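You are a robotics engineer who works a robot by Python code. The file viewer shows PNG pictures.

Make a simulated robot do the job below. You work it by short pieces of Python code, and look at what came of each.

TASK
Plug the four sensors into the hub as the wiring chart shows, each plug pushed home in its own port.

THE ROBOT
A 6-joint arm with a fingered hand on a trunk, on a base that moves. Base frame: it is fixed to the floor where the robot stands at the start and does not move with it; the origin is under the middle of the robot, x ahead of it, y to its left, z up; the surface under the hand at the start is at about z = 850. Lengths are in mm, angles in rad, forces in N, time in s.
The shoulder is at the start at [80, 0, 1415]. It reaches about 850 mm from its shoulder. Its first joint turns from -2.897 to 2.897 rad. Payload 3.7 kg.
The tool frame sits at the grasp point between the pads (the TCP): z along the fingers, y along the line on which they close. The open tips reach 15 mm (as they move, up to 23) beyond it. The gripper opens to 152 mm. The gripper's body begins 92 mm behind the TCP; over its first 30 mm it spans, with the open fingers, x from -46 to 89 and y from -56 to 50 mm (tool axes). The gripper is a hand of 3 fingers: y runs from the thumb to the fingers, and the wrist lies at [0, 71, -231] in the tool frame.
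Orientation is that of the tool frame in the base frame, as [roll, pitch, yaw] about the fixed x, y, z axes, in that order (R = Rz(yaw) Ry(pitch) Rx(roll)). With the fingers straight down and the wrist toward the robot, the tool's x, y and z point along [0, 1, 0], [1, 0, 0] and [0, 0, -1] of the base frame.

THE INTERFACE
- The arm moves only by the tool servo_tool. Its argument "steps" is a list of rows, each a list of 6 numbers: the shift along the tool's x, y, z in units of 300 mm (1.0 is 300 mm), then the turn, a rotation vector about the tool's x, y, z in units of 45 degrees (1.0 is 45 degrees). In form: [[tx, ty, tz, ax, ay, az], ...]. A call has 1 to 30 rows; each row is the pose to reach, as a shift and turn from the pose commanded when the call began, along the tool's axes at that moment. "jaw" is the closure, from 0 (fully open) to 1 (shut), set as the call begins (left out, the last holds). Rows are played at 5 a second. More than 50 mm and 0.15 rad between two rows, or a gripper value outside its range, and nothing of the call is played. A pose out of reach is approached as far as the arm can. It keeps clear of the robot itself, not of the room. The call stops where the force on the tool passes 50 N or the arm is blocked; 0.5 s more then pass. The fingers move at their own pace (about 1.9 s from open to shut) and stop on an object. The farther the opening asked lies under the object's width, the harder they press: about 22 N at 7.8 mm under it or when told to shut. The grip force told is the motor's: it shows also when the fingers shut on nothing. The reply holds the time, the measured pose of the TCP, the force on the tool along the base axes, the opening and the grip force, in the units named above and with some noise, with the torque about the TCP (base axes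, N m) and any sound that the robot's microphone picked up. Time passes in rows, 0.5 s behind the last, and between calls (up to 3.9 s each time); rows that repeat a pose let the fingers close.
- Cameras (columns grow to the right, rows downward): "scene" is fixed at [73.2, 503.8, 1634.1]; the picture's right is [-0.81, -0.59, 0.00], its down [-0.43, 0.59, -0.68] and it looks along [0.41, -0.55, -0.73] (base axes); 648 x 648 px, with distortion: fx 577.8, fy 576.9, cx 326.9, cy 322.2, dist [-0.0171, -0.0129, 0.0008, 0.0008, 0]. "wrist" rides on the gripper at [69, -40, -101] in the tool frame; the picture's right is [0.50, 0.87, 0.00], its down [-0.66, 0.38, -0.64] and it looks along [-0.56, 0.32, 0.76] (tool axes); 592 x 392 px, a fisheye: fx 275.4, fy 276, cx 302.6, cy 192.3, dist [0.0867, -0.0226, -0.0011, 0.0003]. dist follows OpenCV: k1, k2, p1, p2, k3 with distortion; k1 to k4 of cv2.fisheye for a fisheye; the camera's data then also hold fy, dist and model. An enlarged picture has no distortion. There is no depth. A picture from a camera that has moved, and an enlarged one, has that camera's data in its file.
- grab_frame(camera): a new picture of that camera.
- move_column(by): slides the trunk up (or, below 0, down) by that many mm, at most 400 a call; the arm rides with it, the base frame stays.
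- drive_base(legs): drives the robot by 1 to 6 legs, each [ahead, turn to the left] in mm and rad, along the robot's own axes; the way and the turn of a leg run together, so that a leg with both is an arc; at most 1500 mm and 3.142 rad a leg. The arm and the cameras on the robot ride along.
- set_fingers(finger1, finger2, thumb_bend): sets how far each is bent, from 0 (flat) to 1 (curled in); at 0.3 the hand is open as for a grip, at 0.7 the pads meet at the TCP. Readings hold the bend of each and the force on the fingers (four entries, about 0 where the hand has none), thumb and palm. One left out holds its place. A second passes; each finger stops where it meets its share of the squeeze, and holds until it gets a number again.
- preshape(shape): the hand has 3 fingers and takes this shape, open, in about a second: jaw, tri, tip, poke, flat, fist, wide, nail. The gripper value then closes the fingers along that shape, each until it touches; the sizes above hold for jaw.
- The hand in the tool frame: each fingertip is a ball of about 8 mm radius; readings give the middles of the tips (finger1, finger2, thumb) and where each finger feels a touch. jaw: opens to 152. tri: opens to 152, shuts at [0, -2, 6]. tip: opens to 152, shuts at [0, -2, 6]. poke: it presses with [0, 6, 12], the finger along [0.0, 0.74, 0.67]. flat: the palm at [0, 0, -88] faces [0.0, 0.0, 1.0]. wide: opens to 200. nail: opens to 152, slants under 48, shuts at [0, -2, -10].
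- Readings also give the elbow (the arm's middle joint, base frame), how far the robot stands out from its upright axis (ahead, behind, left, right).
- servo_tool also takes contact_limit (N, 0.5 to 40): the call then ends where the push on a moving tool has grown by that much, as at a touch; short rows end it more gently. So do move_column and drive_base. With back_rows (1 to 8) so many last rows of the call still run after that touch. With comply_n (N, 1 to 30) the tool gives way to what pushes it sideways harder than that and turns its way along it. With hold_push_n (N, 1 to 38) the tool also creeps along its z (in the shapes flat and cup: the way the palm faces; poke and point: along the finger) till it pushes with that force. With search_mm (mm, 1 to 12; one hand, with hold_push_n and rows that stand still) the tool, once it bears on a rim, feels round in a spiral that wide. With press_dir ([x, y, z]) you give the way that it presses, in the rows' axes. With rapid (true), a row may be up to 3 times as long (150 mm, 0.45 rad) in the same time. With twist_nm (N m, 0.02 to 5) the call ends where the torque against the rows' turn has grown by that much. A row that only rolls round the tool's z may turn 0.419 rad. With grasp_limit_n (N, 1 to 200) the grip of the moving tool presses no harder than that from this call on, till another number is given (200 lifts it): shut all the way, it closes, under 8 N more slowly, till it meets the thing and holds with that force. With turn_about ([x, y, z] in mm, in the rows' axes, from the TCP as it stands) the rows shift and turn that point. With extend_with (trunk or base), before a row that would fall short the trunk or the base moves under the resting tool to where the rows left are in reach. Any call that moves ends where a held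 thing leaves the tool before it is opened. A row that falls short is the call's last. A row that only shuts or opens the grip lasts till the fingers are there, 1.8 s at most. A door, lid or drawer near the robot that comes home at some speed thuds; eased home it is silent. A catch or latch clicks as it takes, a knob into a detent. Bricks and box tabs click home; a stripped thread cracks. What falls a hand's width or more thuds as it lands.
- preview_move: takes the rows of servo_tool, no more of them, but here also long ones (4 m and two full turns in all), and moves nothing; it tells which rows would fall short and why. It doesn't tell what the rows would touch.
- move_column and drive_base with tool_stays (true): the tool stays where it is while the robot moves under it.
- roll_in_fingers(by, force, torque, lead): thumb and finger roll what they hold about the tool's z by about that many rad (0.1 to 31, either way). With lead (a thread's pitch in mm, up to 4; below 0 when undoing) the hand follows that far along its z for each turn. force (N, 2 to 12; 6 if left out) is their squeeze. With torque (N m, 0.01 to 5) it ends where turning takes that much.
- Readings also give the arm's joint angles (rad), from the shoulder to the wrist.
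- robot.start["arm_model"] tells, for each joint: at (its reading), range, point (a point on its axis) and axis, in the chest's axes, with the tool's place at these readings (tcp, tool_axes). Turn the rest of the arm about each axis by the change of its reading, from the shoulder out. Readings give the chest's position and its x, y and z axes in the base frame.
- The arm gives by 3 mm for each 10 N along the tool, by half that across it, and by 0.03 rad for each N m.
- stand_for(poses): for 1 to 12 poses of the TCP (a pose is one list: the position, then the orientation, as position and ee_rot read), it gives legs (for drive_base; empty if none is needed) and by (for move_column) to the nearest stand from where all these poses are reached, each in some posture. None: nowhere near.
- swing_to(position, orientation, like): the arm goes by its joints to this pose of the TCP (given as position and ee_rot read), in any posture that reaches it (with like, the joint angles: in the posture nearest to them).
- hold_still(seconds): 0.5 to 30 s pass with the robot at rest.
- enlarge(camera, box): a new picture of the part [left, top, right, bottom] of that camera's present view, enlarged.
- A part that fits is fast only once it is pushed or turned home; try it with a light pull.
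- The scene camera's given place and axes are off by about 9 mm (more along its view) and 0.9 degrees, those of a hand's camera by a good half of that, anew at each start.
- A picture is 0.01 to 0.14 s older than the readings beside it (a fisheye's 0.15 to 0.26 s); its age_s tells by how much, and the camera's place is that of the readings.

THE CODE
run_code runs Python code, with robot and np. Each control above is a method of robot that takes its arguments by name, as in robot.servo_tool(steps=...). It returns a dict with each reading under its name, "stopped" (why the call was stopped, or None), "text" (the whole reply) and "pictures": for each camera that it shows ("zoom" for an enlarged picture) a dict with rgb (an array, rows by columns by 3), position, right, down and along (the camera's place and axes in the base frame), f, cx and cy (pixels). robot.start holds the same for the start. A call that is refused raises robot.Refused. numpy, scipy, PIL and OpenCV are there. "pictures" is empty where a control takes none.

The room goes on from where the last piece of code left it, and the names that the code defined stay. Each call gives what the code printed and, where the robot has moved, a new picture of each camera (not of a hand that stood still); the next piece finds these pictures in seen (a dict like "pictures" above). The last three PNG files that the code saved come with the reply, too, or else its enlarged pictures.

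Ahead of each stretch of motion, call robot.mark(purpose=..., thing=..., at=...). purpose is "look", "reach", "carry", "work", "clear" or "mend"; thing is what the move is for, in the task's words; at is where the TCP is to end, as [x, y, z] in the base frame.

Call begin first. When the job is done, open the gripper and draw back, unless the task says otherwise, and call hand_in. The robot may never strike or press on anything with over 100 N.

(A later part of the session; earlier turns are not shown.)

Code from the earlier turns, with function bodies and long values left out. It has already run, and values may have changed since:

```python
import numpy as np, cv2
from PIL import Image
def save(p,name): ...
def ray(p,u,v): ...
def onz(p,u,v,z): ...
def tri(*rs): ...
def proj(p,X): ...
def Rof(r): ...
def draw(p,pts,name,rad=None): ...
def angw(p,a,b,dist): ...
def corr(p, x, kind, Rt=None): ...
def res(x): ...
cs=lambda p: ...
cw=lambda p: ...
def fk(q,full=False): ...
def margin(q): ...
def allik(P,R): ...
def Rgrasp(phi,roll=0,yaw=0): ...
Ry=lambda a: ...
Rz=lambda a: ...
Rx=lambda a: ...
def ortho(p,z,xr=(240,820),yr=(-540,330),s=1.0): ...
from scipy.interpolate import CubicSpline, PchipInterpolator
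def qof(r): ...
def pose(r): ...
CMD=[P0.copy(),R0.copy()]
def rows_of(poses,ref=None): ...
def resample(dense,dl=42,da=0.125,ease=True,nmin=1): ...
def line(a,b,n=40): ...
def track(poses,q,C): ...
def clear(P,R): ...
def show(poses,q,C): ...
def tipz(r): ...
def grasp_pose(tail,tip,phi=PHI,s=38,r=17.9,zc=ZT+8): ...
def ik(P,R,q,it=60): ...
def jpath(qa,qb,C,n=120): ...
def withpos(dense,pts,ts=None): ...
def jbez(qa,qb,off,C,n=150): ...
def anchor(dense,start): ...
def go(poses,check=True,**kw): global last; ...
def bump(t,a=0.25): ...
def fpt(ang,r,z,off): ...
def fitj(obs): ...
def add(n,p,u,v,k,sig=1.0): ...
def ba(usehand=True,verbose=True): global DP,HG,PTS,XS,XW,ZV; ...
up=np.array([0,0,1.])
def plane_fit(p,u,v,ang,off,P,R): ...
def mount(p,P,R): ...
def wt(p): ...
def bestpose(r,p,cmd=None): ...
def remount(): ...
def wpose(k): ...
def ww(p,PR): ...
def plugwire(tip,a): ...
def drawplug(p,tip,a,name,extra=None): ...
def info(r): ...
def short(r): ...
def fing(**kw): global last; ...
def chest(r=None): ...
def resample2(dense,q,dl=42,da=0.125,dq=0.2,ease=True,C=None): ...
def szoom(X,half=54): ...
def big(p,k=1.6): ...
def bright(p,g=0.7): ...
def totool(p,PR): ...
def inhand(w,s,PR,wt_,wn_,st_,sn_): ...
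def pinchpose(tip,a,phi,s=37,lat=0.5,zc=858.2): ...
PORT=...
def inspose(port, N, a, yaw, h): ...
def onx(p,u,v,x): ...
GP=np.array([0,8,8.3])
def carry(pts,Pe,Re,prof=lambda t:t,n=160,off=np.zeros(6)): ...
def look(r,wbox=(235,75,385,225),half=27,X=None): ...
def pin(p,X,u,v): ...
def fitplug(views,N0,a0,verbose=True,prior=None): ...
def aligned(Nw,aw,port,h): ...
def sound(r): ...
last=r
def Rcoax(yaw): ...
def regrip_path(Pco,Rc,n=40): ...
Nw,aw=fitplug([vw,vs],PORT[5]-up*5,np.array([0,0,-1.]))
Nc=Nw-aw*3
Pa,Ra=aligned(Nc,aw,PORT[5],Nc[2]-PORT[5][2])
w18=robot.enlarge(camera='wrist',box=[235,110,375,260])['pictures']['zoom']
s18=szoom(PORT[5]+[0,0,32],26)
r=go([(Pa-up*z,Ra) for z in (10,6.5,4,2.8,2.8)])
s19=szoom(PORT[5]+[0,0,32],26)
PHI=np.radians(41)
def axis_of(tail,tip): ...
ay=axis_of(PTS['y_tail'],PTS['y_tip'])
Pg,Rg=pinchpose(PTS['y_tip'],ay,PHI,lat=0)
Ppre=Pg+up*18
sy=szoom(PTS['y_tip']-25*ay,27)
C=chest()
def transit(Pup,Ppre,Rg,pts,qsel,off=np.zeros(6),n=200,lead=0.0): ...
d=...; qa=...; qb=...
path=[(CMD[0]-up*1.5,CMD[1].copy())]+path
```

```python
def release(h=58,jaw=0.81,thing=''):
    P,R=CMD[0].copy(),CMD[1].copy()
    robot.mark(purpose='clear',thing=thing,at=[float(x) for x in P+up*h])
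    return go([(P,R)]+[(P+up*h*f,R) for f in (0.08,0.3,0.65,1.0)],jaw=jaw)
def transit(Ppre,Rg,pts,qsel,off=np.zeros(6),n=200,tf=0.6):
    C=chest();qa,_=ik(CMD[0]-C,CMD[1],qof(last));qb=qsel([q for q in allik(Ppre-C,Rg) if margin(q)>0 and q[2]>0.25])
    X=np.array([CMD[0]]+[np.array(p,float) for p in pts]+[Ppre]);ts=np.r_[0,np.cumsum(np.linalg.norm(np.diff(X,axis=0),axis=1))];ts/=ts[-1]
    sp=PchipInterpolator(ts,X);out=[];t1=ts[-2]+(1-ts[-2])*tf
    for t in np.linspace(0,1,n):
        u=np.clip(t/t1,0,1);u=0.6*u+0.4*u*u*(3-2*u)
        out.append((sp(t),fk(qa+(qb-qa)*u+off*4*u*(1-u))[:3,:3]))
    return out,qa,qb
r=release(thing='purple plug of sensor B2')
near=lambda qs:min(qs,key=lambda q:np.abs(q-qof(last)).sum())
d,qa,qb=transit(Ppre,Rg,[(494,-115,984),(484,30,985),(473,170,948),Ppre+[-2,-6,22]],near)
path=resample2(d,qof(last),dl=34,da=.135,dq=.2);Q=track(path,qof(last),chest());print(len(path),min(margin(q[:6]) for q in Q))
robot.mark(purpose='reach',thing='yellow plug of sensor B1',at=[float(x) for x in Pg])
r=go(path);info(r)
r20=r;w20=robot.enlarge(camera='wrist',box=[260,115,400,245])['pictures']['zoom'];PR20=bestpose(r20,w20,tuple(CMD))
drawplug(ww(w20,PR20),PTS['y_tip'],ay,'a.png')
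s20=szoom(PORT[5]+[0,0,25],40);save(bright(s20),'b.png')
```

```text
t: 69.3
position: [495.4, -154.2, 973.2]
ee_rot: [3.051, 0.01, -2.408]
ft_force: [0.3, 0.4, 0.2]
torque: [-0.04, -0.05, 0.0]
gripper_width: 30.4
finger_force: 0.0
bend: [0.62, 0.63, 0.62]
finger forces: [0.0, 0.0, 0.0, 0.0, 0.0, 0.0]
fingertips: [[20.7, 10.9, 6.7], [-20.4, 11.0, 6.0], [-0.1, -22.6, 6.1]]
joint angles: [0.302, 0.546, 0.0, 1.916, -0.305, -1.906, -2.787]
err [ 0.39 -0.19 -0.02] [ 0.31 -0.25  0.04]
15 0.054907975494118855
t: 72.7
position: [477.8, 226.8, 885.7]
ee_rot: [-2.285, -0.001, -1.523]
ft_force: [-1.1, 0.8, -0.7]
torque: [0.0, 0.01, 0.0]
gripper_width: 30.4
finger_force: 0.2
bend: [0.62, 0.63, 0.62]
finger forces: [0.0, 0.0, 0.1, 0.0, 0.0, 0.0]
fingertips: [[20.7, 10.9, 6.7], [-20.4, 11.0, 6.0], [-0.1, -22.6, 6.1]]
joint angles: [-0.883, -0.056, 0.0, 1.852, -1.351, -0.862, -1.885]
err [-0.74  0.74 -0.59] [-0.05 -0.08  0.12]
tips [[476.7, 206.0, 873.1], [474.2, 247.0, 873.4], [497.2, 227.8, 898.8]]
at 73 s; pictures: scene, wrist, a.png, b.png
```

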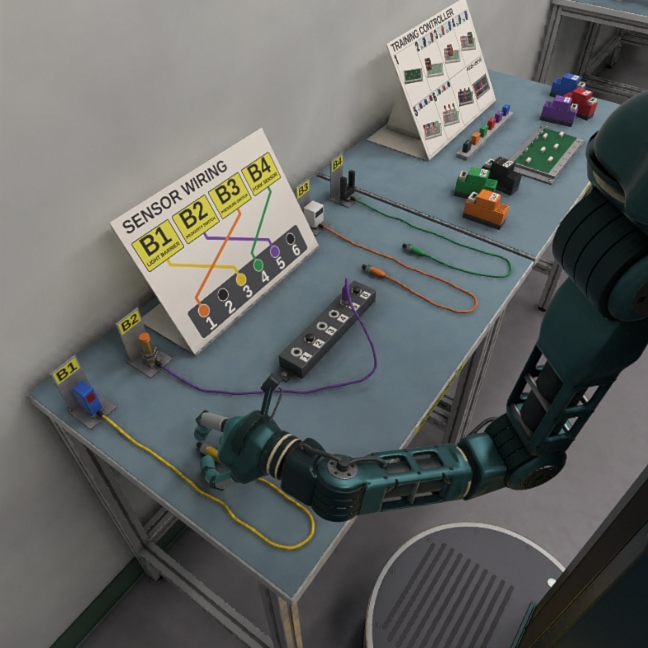

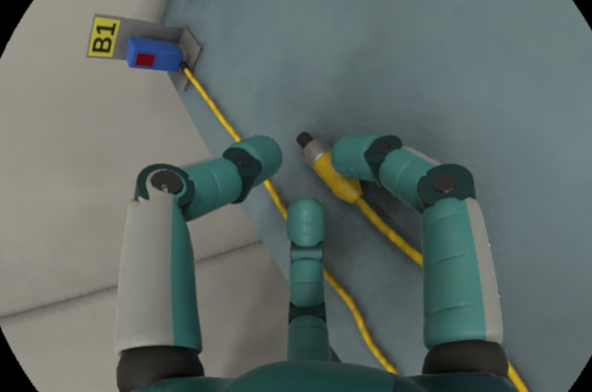

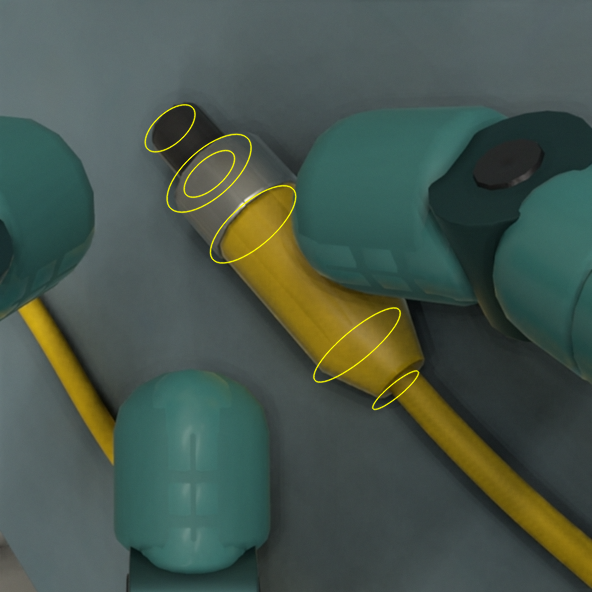

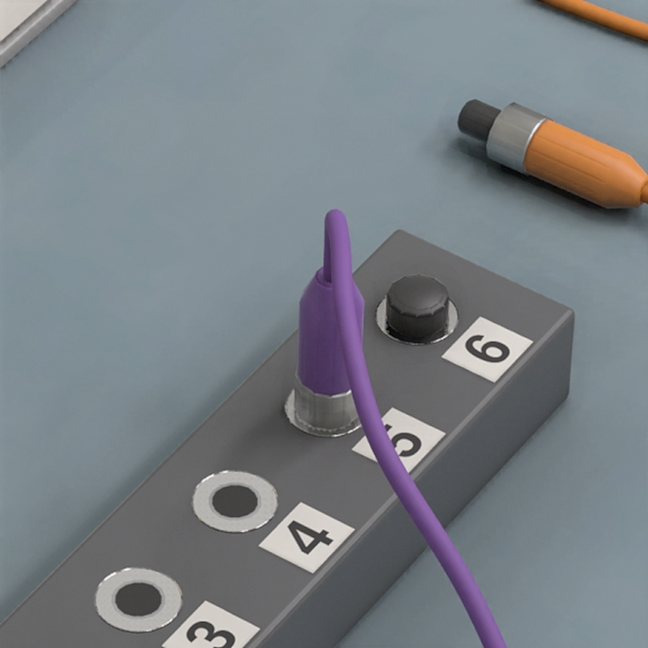

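```python
Pg,Rg=pinchpose(PTS['y_tip'],ay,PHI,s=38,lat=-0.7)
robot.mark(purpose='reach',thing='yellow plug of sensor B1',at=[float(x) for x in Pg])
r=go([(Pg+up*z,Rg) for z in (13,8,4,1.5,0)]);info(r)
r=fing(finger1=0.75,finger2=0.75)
r21=r;w21=robot.enlarge(camera='wrist',box=[260,115,400,245])['pictures']['zoom']
draw(wt(w21),np.array(r21['fingertips']),'a.png')
```

```text
t: 74.1
position: [477.4, 225.3, 871.4]
ee_rot: [-2.283, -0.001, -1.523]
ft_force: [-1.3, -1.1, 6.2]
torque: [-0.03, 0.05, -0.05]
gripper_width: 30.2
finger_force: 0.1
bend: [0.63, 0.63, 0.62]
finger forces: [3.8, 2.3, 0.1, 0.0, 0.0, 0.0]
fingertips: [[18.9, 10.9, 5.8], [-19.4, 11.6, 6.1], [-0.1, -22.6, 6.1]]
touch: [[21.9, 18.5, 11.3], [-22.0, 18.9, 11.0], -]
joint angles: [-0.881, -0.059, 0.0, 1.799, -1.4, -0.85, -1.813]
err [-0.17 -0.02  3.11] [-0.05 -0.2   0.13]
tips [[475.6, 206.3, 859.4], [473.5, 244.5, 858.6], [496.8, 226.3, 884.5]]
touch [[474.9, 203.2, 850.0], [472.3, 247.1, 849.9], None]
t: 75.3
position: [477.3, 224.4, 869.7]
ee_rot: [-2.283, -0.002, -1.523]
ft_force: [-1.1, 0.0, 2.1]
mean force: [-0.92, -0.58, 2.88]
torque: [-0.05, 0.0, -0.04]
gripper_width: 18.9
finger_force: 3.9
bend: [0.66, 0.67, 0.62]
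finger forces: [4.8, 3.0, 0.0, 0.0, 0.1, 0.1]
fingertips: [[13.9, 8.7, 5.9], [-12.5, 8.6, 6.5], [-0.1, -22.6, 6.1]]
touch: [[11.4, 11.2, 7.5], [-7.2, 8.8, 7.0], -]
joint angles: [-0.881, -0.059, 0.0, 1.796, -1.4, -0.85, -1.808]
tips [[476.7, 210.4, 859.3], [476.0, 236.8, 858.9], [496.7, 225.5, 882.8]]
touch [[476.2, 212.9, 856.3], [476.5, 231.5, 858.5], None]
at 75 s; pictures: scene, wrist, a.png
```

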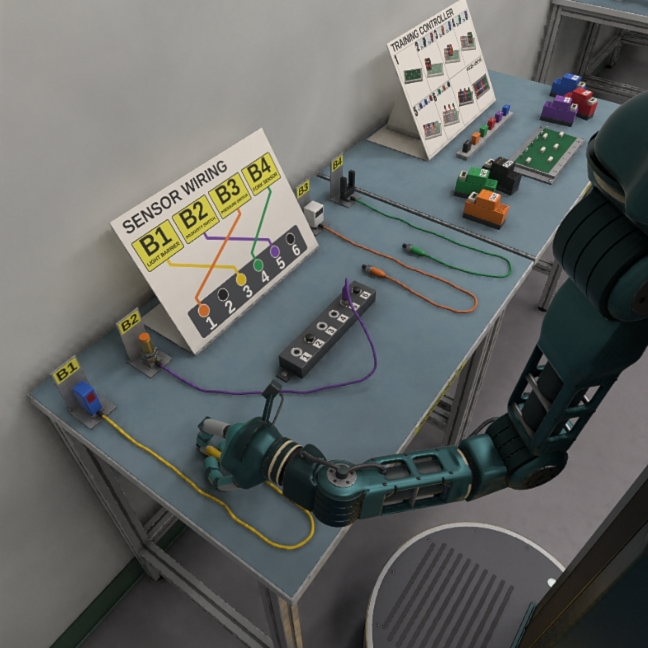

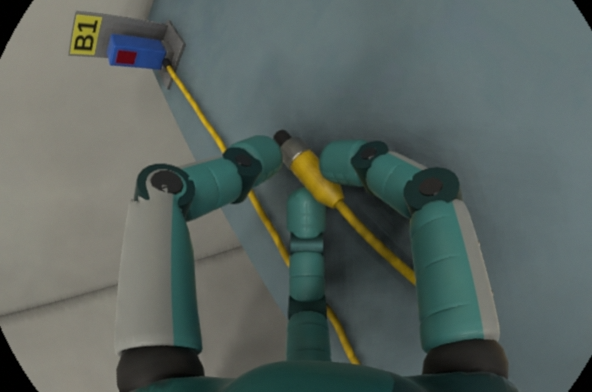

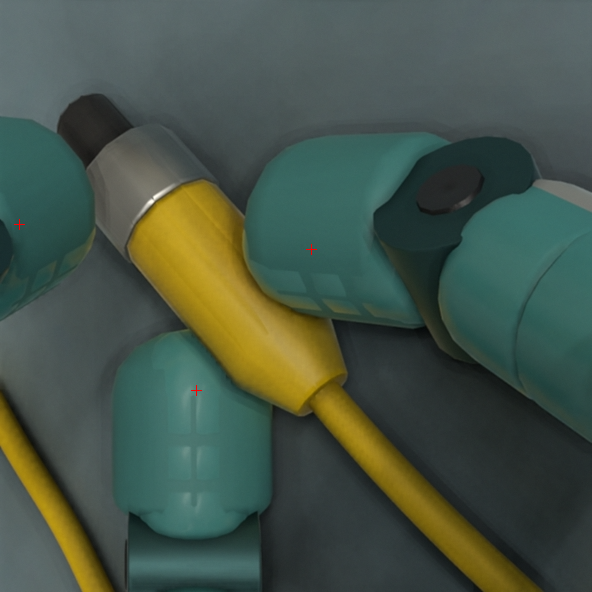

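```python
r=fing(finger1=0.76,finger2=0.76)
r21=r;w21=robot.enlarge(camera='wrist',box=[260,115,400,245])['pictures']['zoom']
draw(wt(w21),np.array(r21['fingertips']),'a.png')
ph=np.radians(47.5);a_h=np.array([0,-np.sin(ph),np.cos(ph)]);N_h=np.array([-0.4,-19.7,35.6])
Pe,Re=inspose(PORT[3],N_h,a_h,np.radians(-48),13)
G0=CMD[0]+CMD[1]@GP
def prof(t): 
    u=np.clip((t-0.04)/0.96,0,1);return u
d=carry([G0+[-2,-1,22],(464,195,915),(440,110,938),(428,10,940),(446,-66,938)],Pe,Re,prof=prof)
path=resample2(d,qof(last),dl=22,da=.11,dq=.17);print(len(path));Q=show(path,qof(last),chest())
print(np.array([np.r_[P+R@N_h,R@a_h] for P,R in path])[::2])
print(robot.preview_move(steps=rows_of(path))['text'])
Image.fromarray(ortho(cs(robot.grab_frame(camera='scene')['pictures']['scene']),853)).save('b.png')
```

```text
t: 76.2
position: [477.8, 224.6, 869.2]
ee_rot: [-2.283, -0.001, -1.521]
ft_force: [-0.1, 0.5, 0.6]
mean force: [-0.56, -0.26, 0.79]
torque: [0.03, 0.01, 0.01]
gripper_width: 18.8
finger_force: 8.2
bend: [0.67, 0.67, 0.62]
finger forces: [8.7, 8.5, 0.0, 0.0, 0.0, 0.0]
fingertips: [[13.6, 7.9, 4.8], [-12.2, 7.3, 5.0], [-0.1, -22.6, 6.1]]
touch: [[6.9, 9.6, 5.8], [-7.2, 7.7, 7.1], -]
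joint angles: [-0.88, -0.059, 0.0, 1.794, -1.401, -0.848, -1.806]
tips [[476.9, 210.9, 860.1], [476.2, 236.7, 860.4], [497.2, 225.7, 882.3]]
touch [[476.3, 217.6, 858.2], [477.8, 231.8, 858.7], None]
23
[477. 226. 879.] z [ 0.75  0.03 -0.66] q [-0.88 -0.06  1.83 -1.36 -0.86 -1.86] e0.000 m0.73 clr 1 134
[475. 222. 896.] z [ 0.72 -0.01 -0.69] q [-0.9  -0.01  1.89 -1.28 -0.99 -1.98] e0.000 m0.67 clr 18 144
[472. 214. 910.] z [ 0.68 -0.07 -0.73] q [-0.91  0.03  1.94 -1.21 -1.13 -2.08] e0.000 m0.62 clr 32 154
[467. 201. 922.] z [ 0.62 -0.12 -0.77] q [-0.9   0.07  1.99 -1.16 -1.26 -2.16] e0.000 m0.57 clr 43 164
[463. 186. 931.] z [ 0.56 -0.15 -0.82] q [-0.87  0.11  2.04 -1.12 -1.38 -2.24] e0.000 m0.53 clr 52 172
[458. 170. 938.] z [ 0.48 -0.18 -0.86] q [-0.84  0.15  2.07 -1.09 -1.5  -2.3 ] e0.000 m0.49 clr 59 180
[454. 153. 943.] z [ 0.4  -0.2  -0.89] q [-0.79  0.19  2.1  -1.05 -1.6  -2.36] e0.000 m0.41 clr 63 186
[450. 136. 946.] z [ 0.32 -0.2  -0.93] q [-0.73  0.22  2.12 -1.01 -1.7  -2.41] e0.000 m0.31 clr 66 191
[447. 117. 948.] z [ 0.23 -0.19 -0.95] q [-0.66  0.26  2.13 -0.96 -1.79 -2.46] e0.000 m0.22 clr 68 195
[443.  99. 948.] z [ 0.14 -0.17 -0.97] q [-0.57  0.29  2.14 -0.91 -1.87 -2.5 ] e0.000 m0.13 clr 68 199
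[441.  80. 949.] z [ 0.05 -0.13 -0.99] q [-0.48  0.32  2.14 -0.85 -1.95 -2.54] e0.000 m0.05 clr 69 202
[439.  61. 948.] z [-0.03 -0.09 -1.  ] q [-0.39  0.35  2.12 -0.78 -2.02 -2.57] e0.000 m-0.02 clr 68 204
[437.  40. 948.] z [-0.12 -0.03 -0.99] q [-0.28  0.38  2.1  -0.7  -2.09 -2.6 ] e0.000 m-0.08 clr 68 205
[436.  19. 947.] z [-0.19  0.04 -0.98] q [-0.17  0.41  2.06 -0.6  -2.14 -2.62] e0.000 m-0.13 clr 67 206
[435.  -3. 946.] z [-0.26  0.11 -0.96] q [-0.07  0.44  2.01 -0.51 -2.18 -2.63] e0.000 m-0.17 clr 66 207
[436. -24. 945.] z [-0.31  0.18 -0.93] q [ 0.04  0.47  1.94 -0.41 -2.2  -2.65] e0.000 m-0.20 clr 65 201
[438. -45. 944.] z [-0.36  0.25 -0.9 ] q [ 0.13  0.51  1.85 -0.32 -2.21 -2.65] e0.000 m-0.21 clr 64 191
[446. -65. 942.] z [-0.41  0.33 -0.85] q [ 0.22  0.57  1.71 -0.21 -2.2  -2.65] e0.000 m-0.20 clr 63 177
[458. -77. 939.] z [-0.44  0.41 -0.8 ] q [ 0.28  0.63  1.55 -0.11 -2.17 -2.64] e0.000 m-0.16 clr 60 158
[473. -82. 936.] z [-0.47  0.47 -0.75] q [ 0.31  0.69  1.38 -0.04 -2.12 -2.62] e0.000 m-0.11 clr 57 138
[488. -84. 933.] z [-0.48  0.51 -0.71] q [ 0.33  0.76  1.21  0.02 -2.06 -2.62] e0.000 m-0.05 clr 55 120
[497. -85. 932.] z [-0.49  0.54 -0.69] q [ 0.33  0.8   1.11  0.05 -2.01 -2.61] e0.000 m-0.01 clr 53 109
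[501. -85. 931.] z [-0.49  0.55 -0.68] q [ 0.34  0.82  1.06  0.07 -1.99 -2.62] e0.000 m0.02 clr 52 105
[[516.57 227.73 870.57   0.99   0.05   0.11]
 [510.11 209.78 897.68   0.99  -0.12   0.01]
 [498.03 176.41 913.49   0.95  -0.28  -0.13]
 [484.62 139.06 919.83   0.87  -0.41  -0.27]
 [470.99 100.66 919.46   0.75  -0.51  -0.42]
 [458.12  63.26 915.84   0.6   -0.55  -0.57]
 [446.95  25.89 911.09   0.45  -0.54  -0.72]
 [438.78 -12.8  906.79   0.3   -0.47  -0.83]
 [436.75 -50.16 903.55   0.17  -0.35  -0.92]
 [452.8  -75.05 898.95   0.07  -0.19  -0.98]
 [480.47 -76.47 894.08   0.01  -0.05  -1.  ]
 [492.7  -75.2  892.2    0.    -0.    -1.  ]]
would fall short: row 13, 14, 15, 16, 17, 18, 19, 20, 21, 22, 23 (row 13: joint 5 at its end (1 is at the shoulder); short by 20.0 mm and 0.122 rad; another posture of the arm reaches the last pose; with extend_with the robot looks for a place from which the rows are in reach)
fingertips at the last pose, as now bent (base frame): [[486.0, -87.0, 933.0], [505.0, -71.0, 932.0], [509.0, -93.0, 909.0]]
at 76 s; pictures: scene, wrist, a.png, b.png
```

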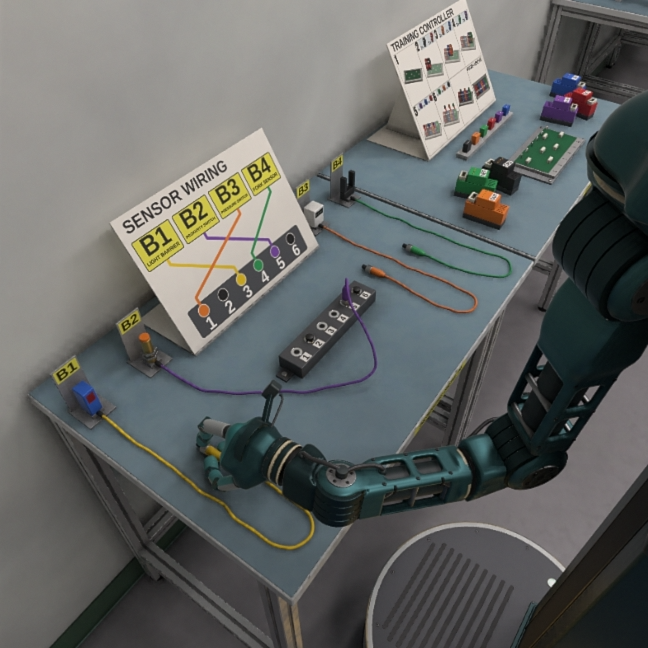

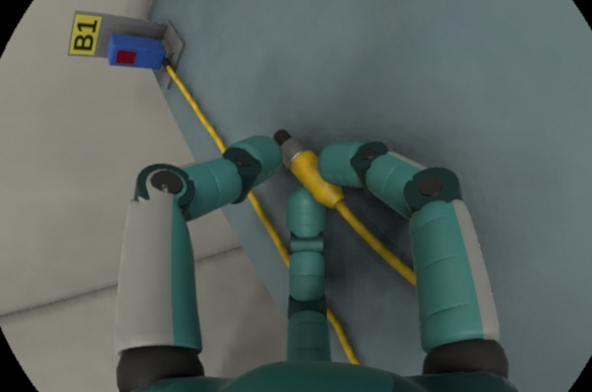

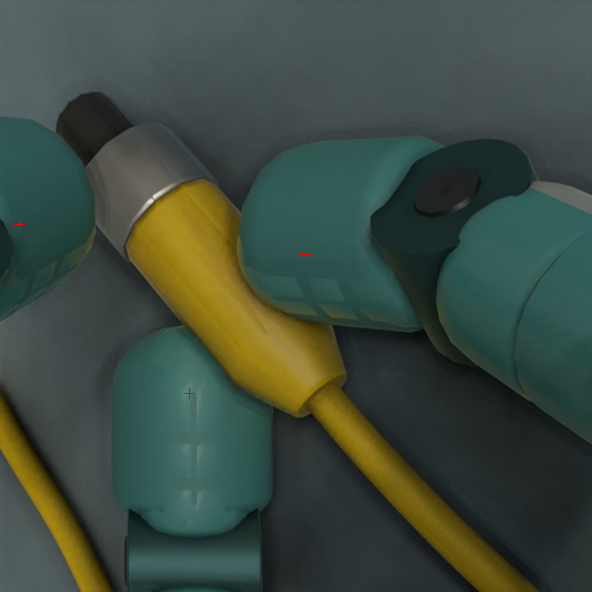

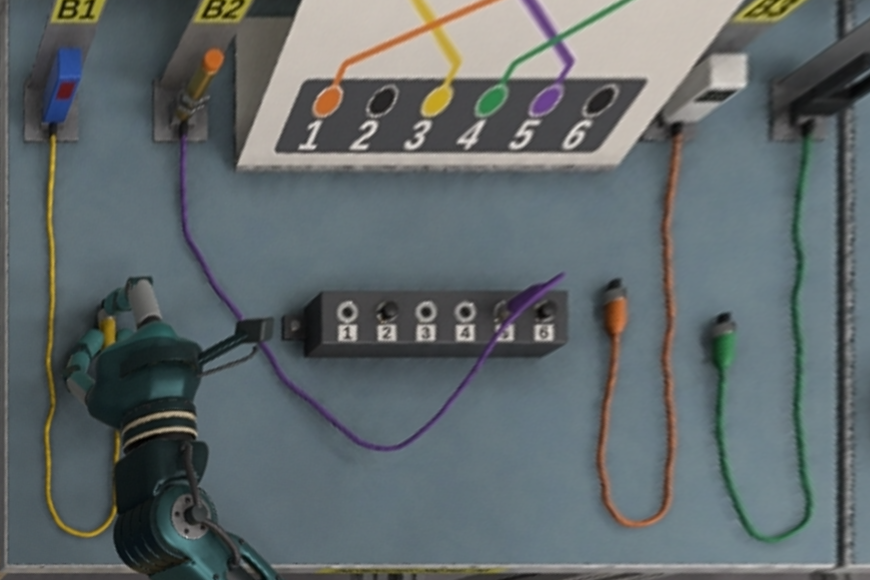

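```python
robot.mark(purpose='carry',thing='yellow plug of sensor B1 to port 3',at=[float(x) for x in Pe])
r=robot.move_column(by=48);last=r;short(r);info(r);print(r['chest position'])
r22=r;w22=robot.enlarge(camera='wrist',box=[260,115,400,245])['pictures']['zoom'];PR22=bestpose(r22,w22,(CMD[0]+up*48,CMD[1]))
CMD[0]=CMD[0]+up*48;print(PR22[0]-CMD[0])
draw(wt(w22),np.array(r22['fingertips']),'a.png')
Pe,Re=inspose(PORT[3],N_h,a_h,np.radians(-42),13)
d=carry([(462,185,928),(444,110,938),(434,15,940),(450,-62,938)],Pe,Re,prof=lambda t:t-0.03*np.sin(np.pi*t))
path=resample2(d,qof(last),dl=22,da=.11,dq=.17);print(len(path));Q=show(path,qof(last),chest())
print(np.array([np.r_[P+R@N_h,R@a_h] for P,R in path])[::2])
print(robot.preview_move(steps=rows_of(path+[(Pe-up*24,Re)]))['text'])
```

```text
t: 77.4
position: [476.9, 226.1, 915.9]
ee_rot: [-2.283, -0.002, -1.523]
ft_force: [-0.3, 0.0, -1.8]
torque: [-0.01, 0.04, 0.01]
gripper_width: 18.8
finger_force: 9.0
bend: [0.67, 0.67, 0.62]
finger forces: [8.4, 8.3, 0.0, 0.0, 0.0, 0.0]
fingertips: [[13.6, 7.9, 4.8], [-12.2, 7.3, 5.0], [-0.1, -22.6, 6.1]]
touch: [[9.0, 8.9, 6.2], [-7.0, 8.4, 6.0], -]
joint angles: [-0.881, -0.059, 0.0, 1.796, -1.401, -0.848, -1.808]
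tips [[476.0, 212.4, 906.8], [475.3, 238.2, 907.1], [496.3, 227.2, 929.0]]
touch [[476.2, 217.0, 905.1], [475.6, 233.0, 905.6], None]
[-1.0, 0.2, 1348.0]
[-0.4   0.48 -0.29]
22
[475. 218. 921.] z [ 0.73  0.   -0.68] q [-0.88 -0.05  1.83 -1.34 -0.91 -1.88] e0.000 m0.73 clr 43 156
[469. 204. 930.] z [ 0.69 -0.06 -0.73] q [-0.89 -0.03  1.9  -1.25 -1.04 -2.  ] e0.000 m0.67 clr 52 166
[464. 189. 938.] z [ 0.63 -0.11 -0.77] q [-0.87 -0.    1.95 -1.18 -1.16 -2.1 ] e0.000 m0.61 clr 59 174
[460. 172. 943.] z [ 0.56 -0.16 -0.81] q [-0.85  0.03  1.99 -1.12 -1.28 -2.18] e0.000 m0.57 clr 64 181
[456. 154. 947.] z [ 0.48 -0.19 -0.86] q [-0.8   0.06  2.03 -1.06 -1.38 -2.25] e0.000 m0.54 clr 67 186
[453. 136. 948.] z [ 0.4  -0.21 -0.89] q [-0.75  0.09  2.05 -1.01 -1.47 -2.32] e0.000 m0.51 clr 69 190
[450. 118. 948.] z [ 0.31 -0.22 -0.92] q [-0.68  0.12  2.07 -0.95 -1.56 -2.37] e0.000 m0.45 clr 69 193
[448.  99. 948.] z [ 0.22 -0.22 -0.95] q [-0.61  0.15  2.07 -0.89 -1.64 -2.43] e0.000 m0.37 clr 69 195
[446.  81. 948.] z [ 0.12 -0.21 -0.97] q [-0.53  0.19  2.07 -0.83 -1.72 -2.48] e0.000 m0.29 clr 69 197
[444.  63. 948.] z [ 0.03 -0.18 -0.98] q [-0.44  0.23  2.05 -0.76 -1.79 -2.53] e0.000 m0.22 clr 68 199
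[443.  45. 948.] z [-0.07 -0.14 -0.99] q [-0.35  0.27  2.03 -0.69 -1.86 -2.57] e0.000 m0.15 clr 68 200
[442.  25. 947.] z [-0.16 -0.08 -0.98] q [-0.25  0.3   1.99 -0.62 -1.91 -2.61] e0.000 m0.09 clr 67 201
[442.   5. 947.] z [-0.24 -0.02 -0.97] q [-0.15  0.34  1.94 -0.53 -1.96 -2.64] e0.000 m0.04 clr 67 201
[442. -16. 946.] z [-0.31  0.05 -0.95] q [-0.05  0.39  1.87 -0.45 -2.   -2.67] e0.000 m0.01 clr 66 197
[444. -37. 945.] z [-0.38  0.13 -0.92] q [ 0.05  0.43  1.78 -0.36 -2.03 -2.7 ] e0.000 m-0.02 clr 65 187
[449. -55. 943.] z [-0.43  0.21 -0.88] q [ 0.14  0.49  1.66 -0.27 -2.03 -2.71] e0.000 m-0.03 clr 64 173
[458. -69. 941.] z [-0.48  0.29 -0.83] q [ 0.21  0.56  1.5  -0.18 -2.02 -2.71] e0.000 m-0.01 clr 61 157
[470. -76. 938.] z [-0.51  0.36 -0.78] q [ 0.25  0.63  1.34 -0.1  -1.98 -2.71] e0.000 m0.03 clr 59 140
[482. -80. 935.] z [-0.53  0.42 -0.74] q [ 0.28  0.7   1.17 -0.04 -1.93 -2.7 ] e0.000 m0.08 clr 56 124
[493. -83. 933.] z [-0.54  0.46 -0.7 ] q [ 0.3   0.77  1.01  0.01 -1.87 -2.7 ] e0.000 m0.14 clr 54 109
[499. -84. 931.] z [-0.55  0.48 -0.68] q [ 0.31  0.81  0.9   0.04 -1.82 -2.71] e0.000 m0.18 clr 53 102
[502. -84. 931.] z [-0.55  0.49 -0.68] q [ 0.31  0.83  0.85  0.05 -1.8  -2.71] e0.000 m0.21 clr 52 98
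[[514.26 218.76 911.39   1.     0.     0.08]
 [501.54 182.63 923.1    0.99  -0.16  -0.05]
 [489.22 143.22 926.2    0.93  -0.31  -0.2 ]
 [477.68 102.81 922.84   0.83  -0.43  -0.35]
 [466.89  64.8  917.87   0.7   -0.5   -0.5 ]
 [456.96  28.7  913.09   0.55  -0.52  -0.65]
 [448.21  -8.09 908.82   0.39  -0.49  -0.78]
 [443.52 -44.7  904.94   0.23  -0.39  -0.89]
 [452.66 -69.8  900.26   0.1   -0.25  -0.96]
 [473.84 -75.42 895.51   0.03  -0.1   -0.99]
 [490.17 -75.29 892.61   0.    -0.01  -1.  ]]
would fall short: row 15, 16, 17 (row 15: joint 5 at its end (1 is at the shoulder); short by 10.0 mm and 0.052 rad; another posture of the arm reaches the last pose; with extend_with the robot looks for a place from which the rows are in reach)
fingertips at the last pose, as now bent (base frame): [[487.0, -88.0, 909.0], [504.0, -70.0, 908.0], [510.0, -92.0, 885.0]]
at 77 s; pictures: scene, wrist, a.png
```

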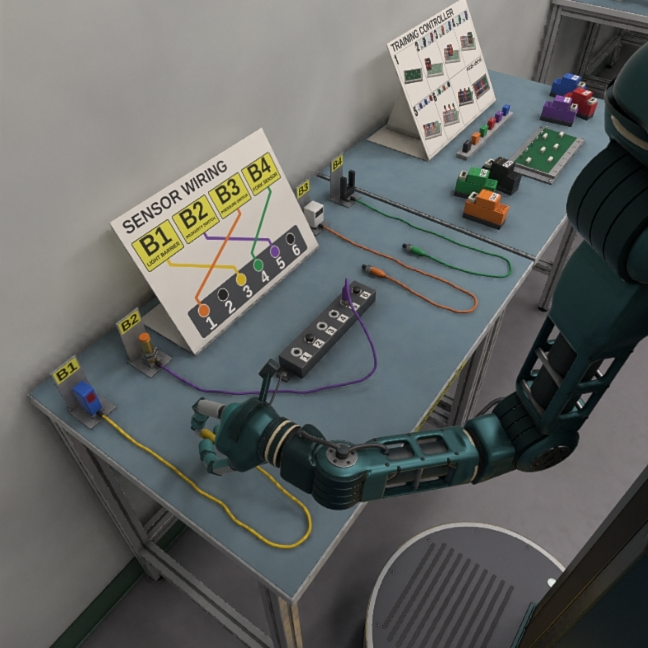

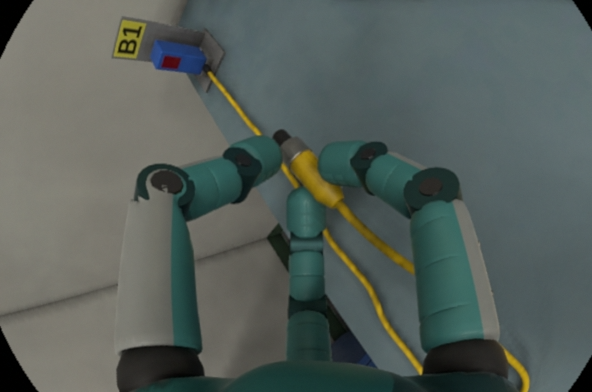

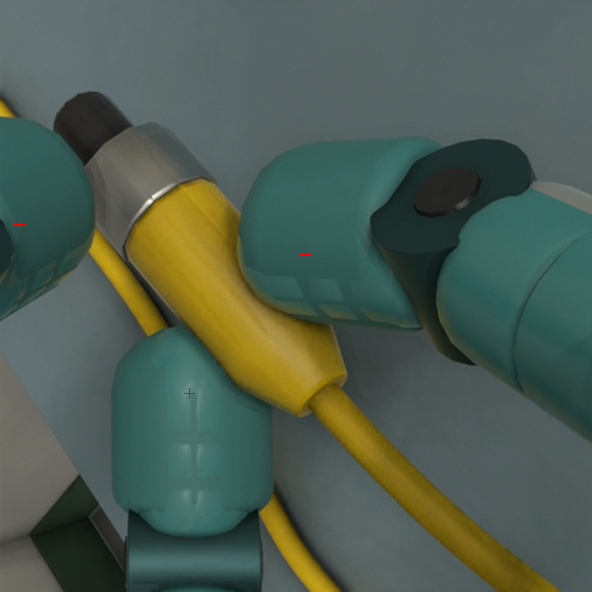

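```python
d=carry([(463,185,928),(447,110,937),(440,15,938),(456,-60,936)],Pe,Re,prof=lambda t:t-0.075*np.sin(np.pi*t))
path=resample2(d,qof(last),dl=22,da=.11,dq=.17);Q=track(path,qof(last),chest());print(len(path),min(margin(q[:6]) for q in Q))
print(np.array([np.r_[P+R@N_h,P+R@np.array([0,-22.6,8])] for P,R in path])[8:].round(0))
r=go(path);info(r)
def portviews(k,r):
    w=robot.enlarge(camera='wrist',box=[245,85,355,215])['pictures']['zoom'];s=szoom(PORT[k]+[0,0,32],22)
    PR=bestpose(r,w,tuple(CMD));pw=ww(big(bright(w,.6)),PR);ps=cs(big(bright(s,.55),1.4))
    save(pw,'a.png');save(ps,'b.png');print('port px',proj(pw,PORT[k]),proj(ps,PORT[k]))
    return pw,ps,PR
pw,ps,PR=portviews(3,r)
```

```text
22 -0.003541827567292266
[[470.  54. 917. 469.  58. 944.]
 [466.  37. 914. 467.  40. 942.]
 [462.  20. 912. 466.  21. 939.]
 [458.   3. 909. 464.   3. 936.]
 [455. -14. 907. 463. -16. 934.]
 [452. -31. 905. 462. -34. 931.]
 [451. -46. 903. 463. -51. 927.]
 [453. -58. 901. 466. -66. 924.]
 [458. -67. 899. 472. -77. 920.]
 [467. -72. 896. 482. -84. 917.]
 [476. -74. 895. 492. -87. 913.]
 [485. -75. 893. 501. -89. 911.]
 [490. -75. 892. 507. -90. 909.]
 [493. -75. 892. 509. -90. 909.]]
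t: 82.1
position: [502.7, -84.0, 929.5]
ee_rot: [2.316, 0.003, -2.301]
ft_force: [-0.2, 0.6, -0.1]
torque: [-0.01, 0.0, 0.02]
gripper_width: 18.7
finger_force: 8.0
bend: [0.67, 0.67, 0.62]
finger forces: [8.1, 8.1, 0.0, 0.0, 0.0, 0.1]
fingertips: [[13.6, 7.9, 4.8], [-12.2, 7.3, 5.0], [-0.1, -22.6, 6.1]]
touch: [[8.1, 8.7, 5.6], [-7.5, 7.7, 6.2], -]
joint angles: [0.312, 0.826, 0.0, 0.862, 0.054, -1.803, -2.716]
err [ 0.65  0.15 -1.28] [-0.   -0.26  0.16]
tips [[487.0, -88.2, 932.0], [504.4, -69.2, 931.5], [510.9, -91.1, 908.8]]
touch [[489.8, -83.4, 932.1], [500.4, -71.9, 931.0], None]
port px [[199.24 285.48]] [[471.45 720.98]]
at 82 s; pictures: scene, wrist, a.png, b.png
```

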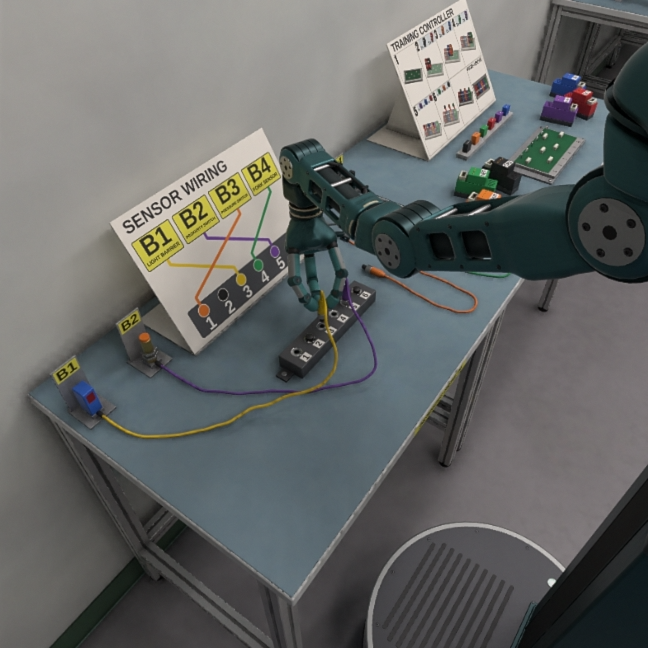

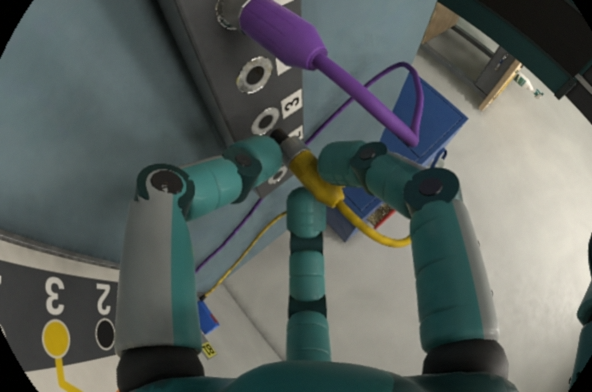

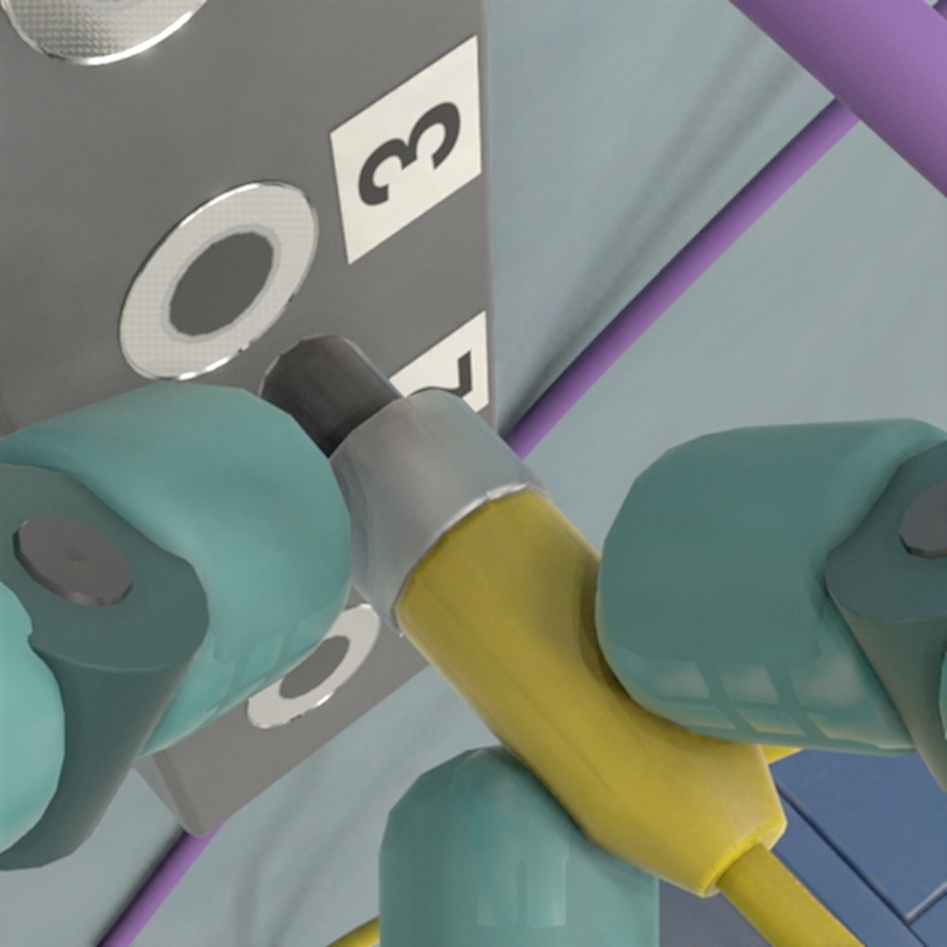

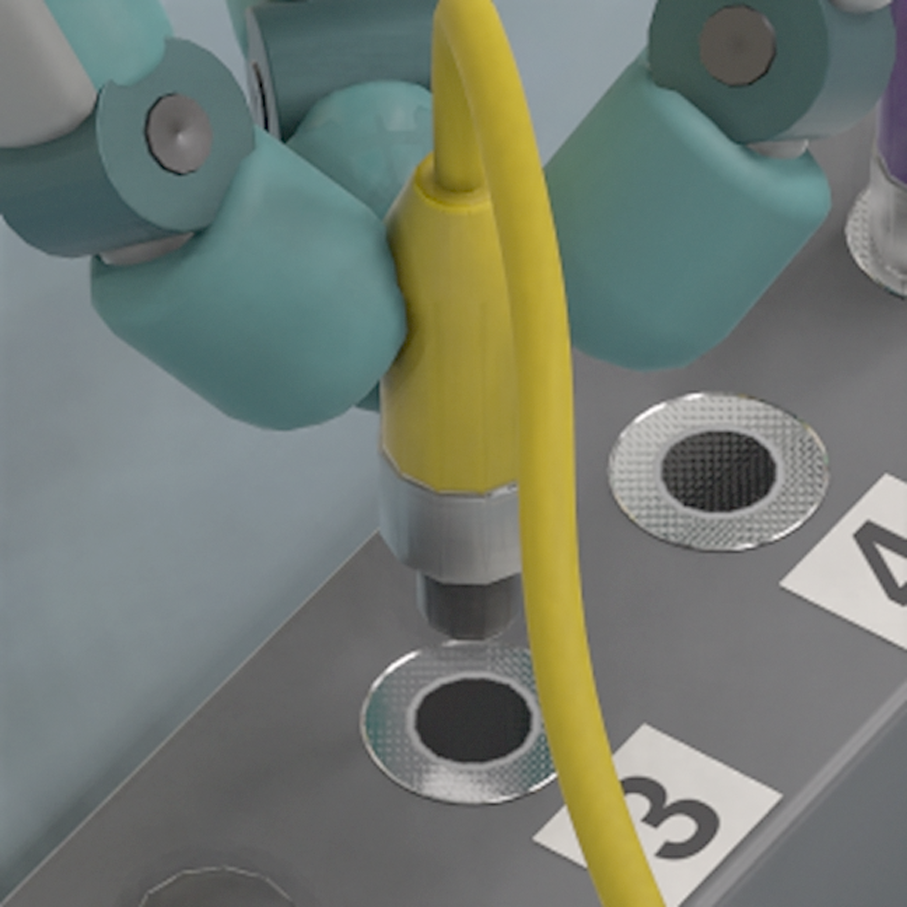

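```python
NOSE=('c',0.6,4.5);RF=('c',10.2,7.6);RR=('c',20.6,7.6);TL=('c',52,3.8);SN=('s',4.7);SR=('s',7.8);SB=('s',7.35)
pw=pin(pw,PORT[3],221,283);ps=pin(ps,PORT[3],473,720)
vw=(pw,[(SN,[(372,365),(398,392),(290,415),(322,447)]),(NOSE,[(262,388),(275,360),(302,340),(330,335)]),(RF,[(335,455),(362,425),(400,400),(432,390)]),(SR,[(490,426),(525,463)]),(RR,[(525,484),(485,497),(440,540),(405,585),(394,615)]),(SB,[(440,678),(500,740),(560,806),(570,520),(595,548)]),(TL,[(787,825),(708,894)])])
vs=(ps,[(NOSE,[(424,618),(445,635),(472,640),(498,634)]),(SN,[(417,590)]),(RF,[(388,545),(410,571),(445,584),(487,584),(515,575)]),(RR,[(385,455),(405,480),(445,493),(485,494),(515,485)]),(SR,[(380,490)]),(SB,[(381,420),(387,228)]),(TL,[(417,178),(430,201),(460,210),(485,204)])])
Nw,aw=fitplug([vw,vs],PR[0]+PR[1]@N_h,PR[1]@a_h)
print('nose-port',Nw-PORT[3],'axis',aw.round(3),'tool',PR[1].T@(Nw-PR[0]),PR[1].T@aw)
drawplug(pw,Nw,aw,'a.png',[PORT[3]]);drawplug(ps,Nw,aw,'b.png',[PORT[3]])
```

```text
pin shift [ 1.53 -0.11 -0.89]
pin shift [ 0.07  0.13 -0.06]
rms 0.52 [-0.1 -0.  -2.  -2.2 -0.4 -0.8 -0.7 -0.3  0.1 -0.   0.   0.   0.2  0.2  0.1 -0.   0.4  0.4  0.3  0.3 -0.  -0.1  0.2  0.1 -0.1 -0.  -0.4 -0.3 -0.2
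 -0.   0.3 -0.2 -0.2 -0.   0.1  0.3 -0.   0.1  0.6  0.6  0.7  0.2  0.4 -0.7 -0.2 -0.2 -0.1  0.1]
nose-port [ 0.96 -1.75 12.52] axis [-0.01 -0.   -1.  ] tool [  0.14 -20.58  34.14] [ 0.01 -0.73  0.68]
at 82 s; pictures: a.png, b.png
```

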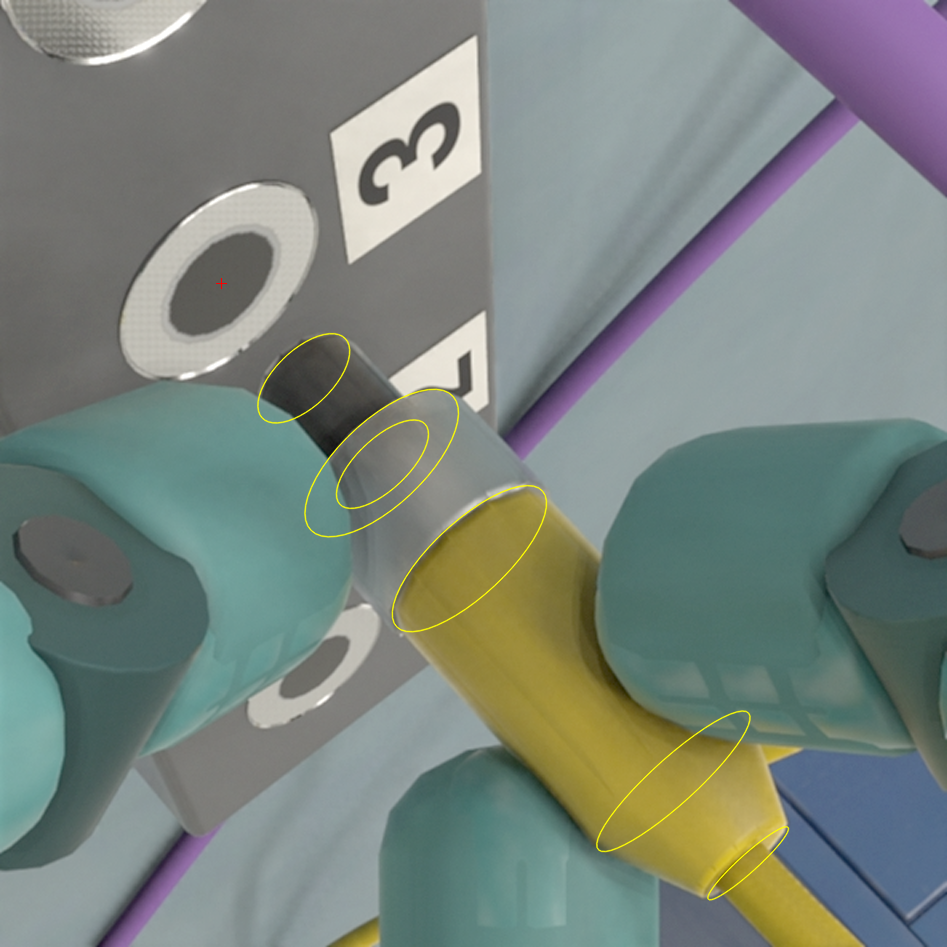

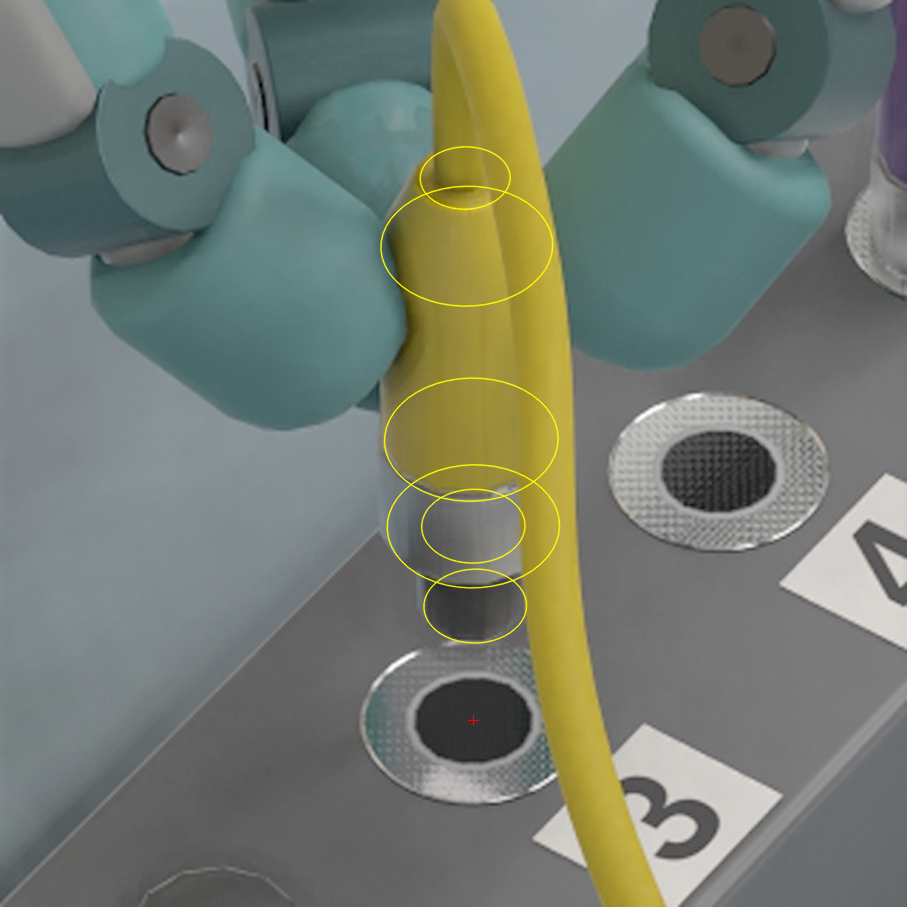

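```python
NOSE=('c',0.6,4.5);RF=('c',10.2,7.6);RR=('c',20.9,7.6)
vw=(pw,[(SN,[(372,365),(398,392)]),(NOSE,[(262,388),(275,360),(302,340),(330,335)]),(RF,[(335,455),(362,425),(400,400),(432,390)]),(SR,[(490,426),(525,463)]),(RR,[(525,484),(485,497),(440,540),(405,585),(394,615)]),(SB,[(440,678),(500,740),(560,806),(570,520),(595,548)]),(TL,[(787,825),(708,894)])])
Nw,aw=fitplug([vw,vs],Nw,aw)
print('nose-port',Nw-PORT[3],'axis',aw.round(3),'tool',PR[1].T@(Nw-PR[0]),PR[1].T@aw)
drawplug(pw,Nw,aw,'a.png',[PORT[3]]);drawplug(ps,Nw,aw,'b.png',[PORT[3]])
```

```text
rms 0.29 [ 0.1  0.1 -0.3 -0.7 -0.6 -0.3  0.2  0.1  0.1  0.1  0.3  0.3 -0.1 -0.2  0.2  0.3  0.2  0.2 -0.  -0.1  0.2  0.1  0.   0.  -0.3 -0.3 -0.2 -0.1  0.2
 -0.1 -0.2 -0.   0.1  0.2  0.   0.1  0.6  0.6  0.6  0.1  0.3 -0.6 -0.3 -0.3 -0.1  0.1]
nose-port [ 1.13 -1.78 12.44] axis [-0.01 -0.   -1.  ] tool [  0.05 -20.73  34.08] [ 0.01 -0.73  0.68]
at 82 s; pictures: a.png, b.png
```

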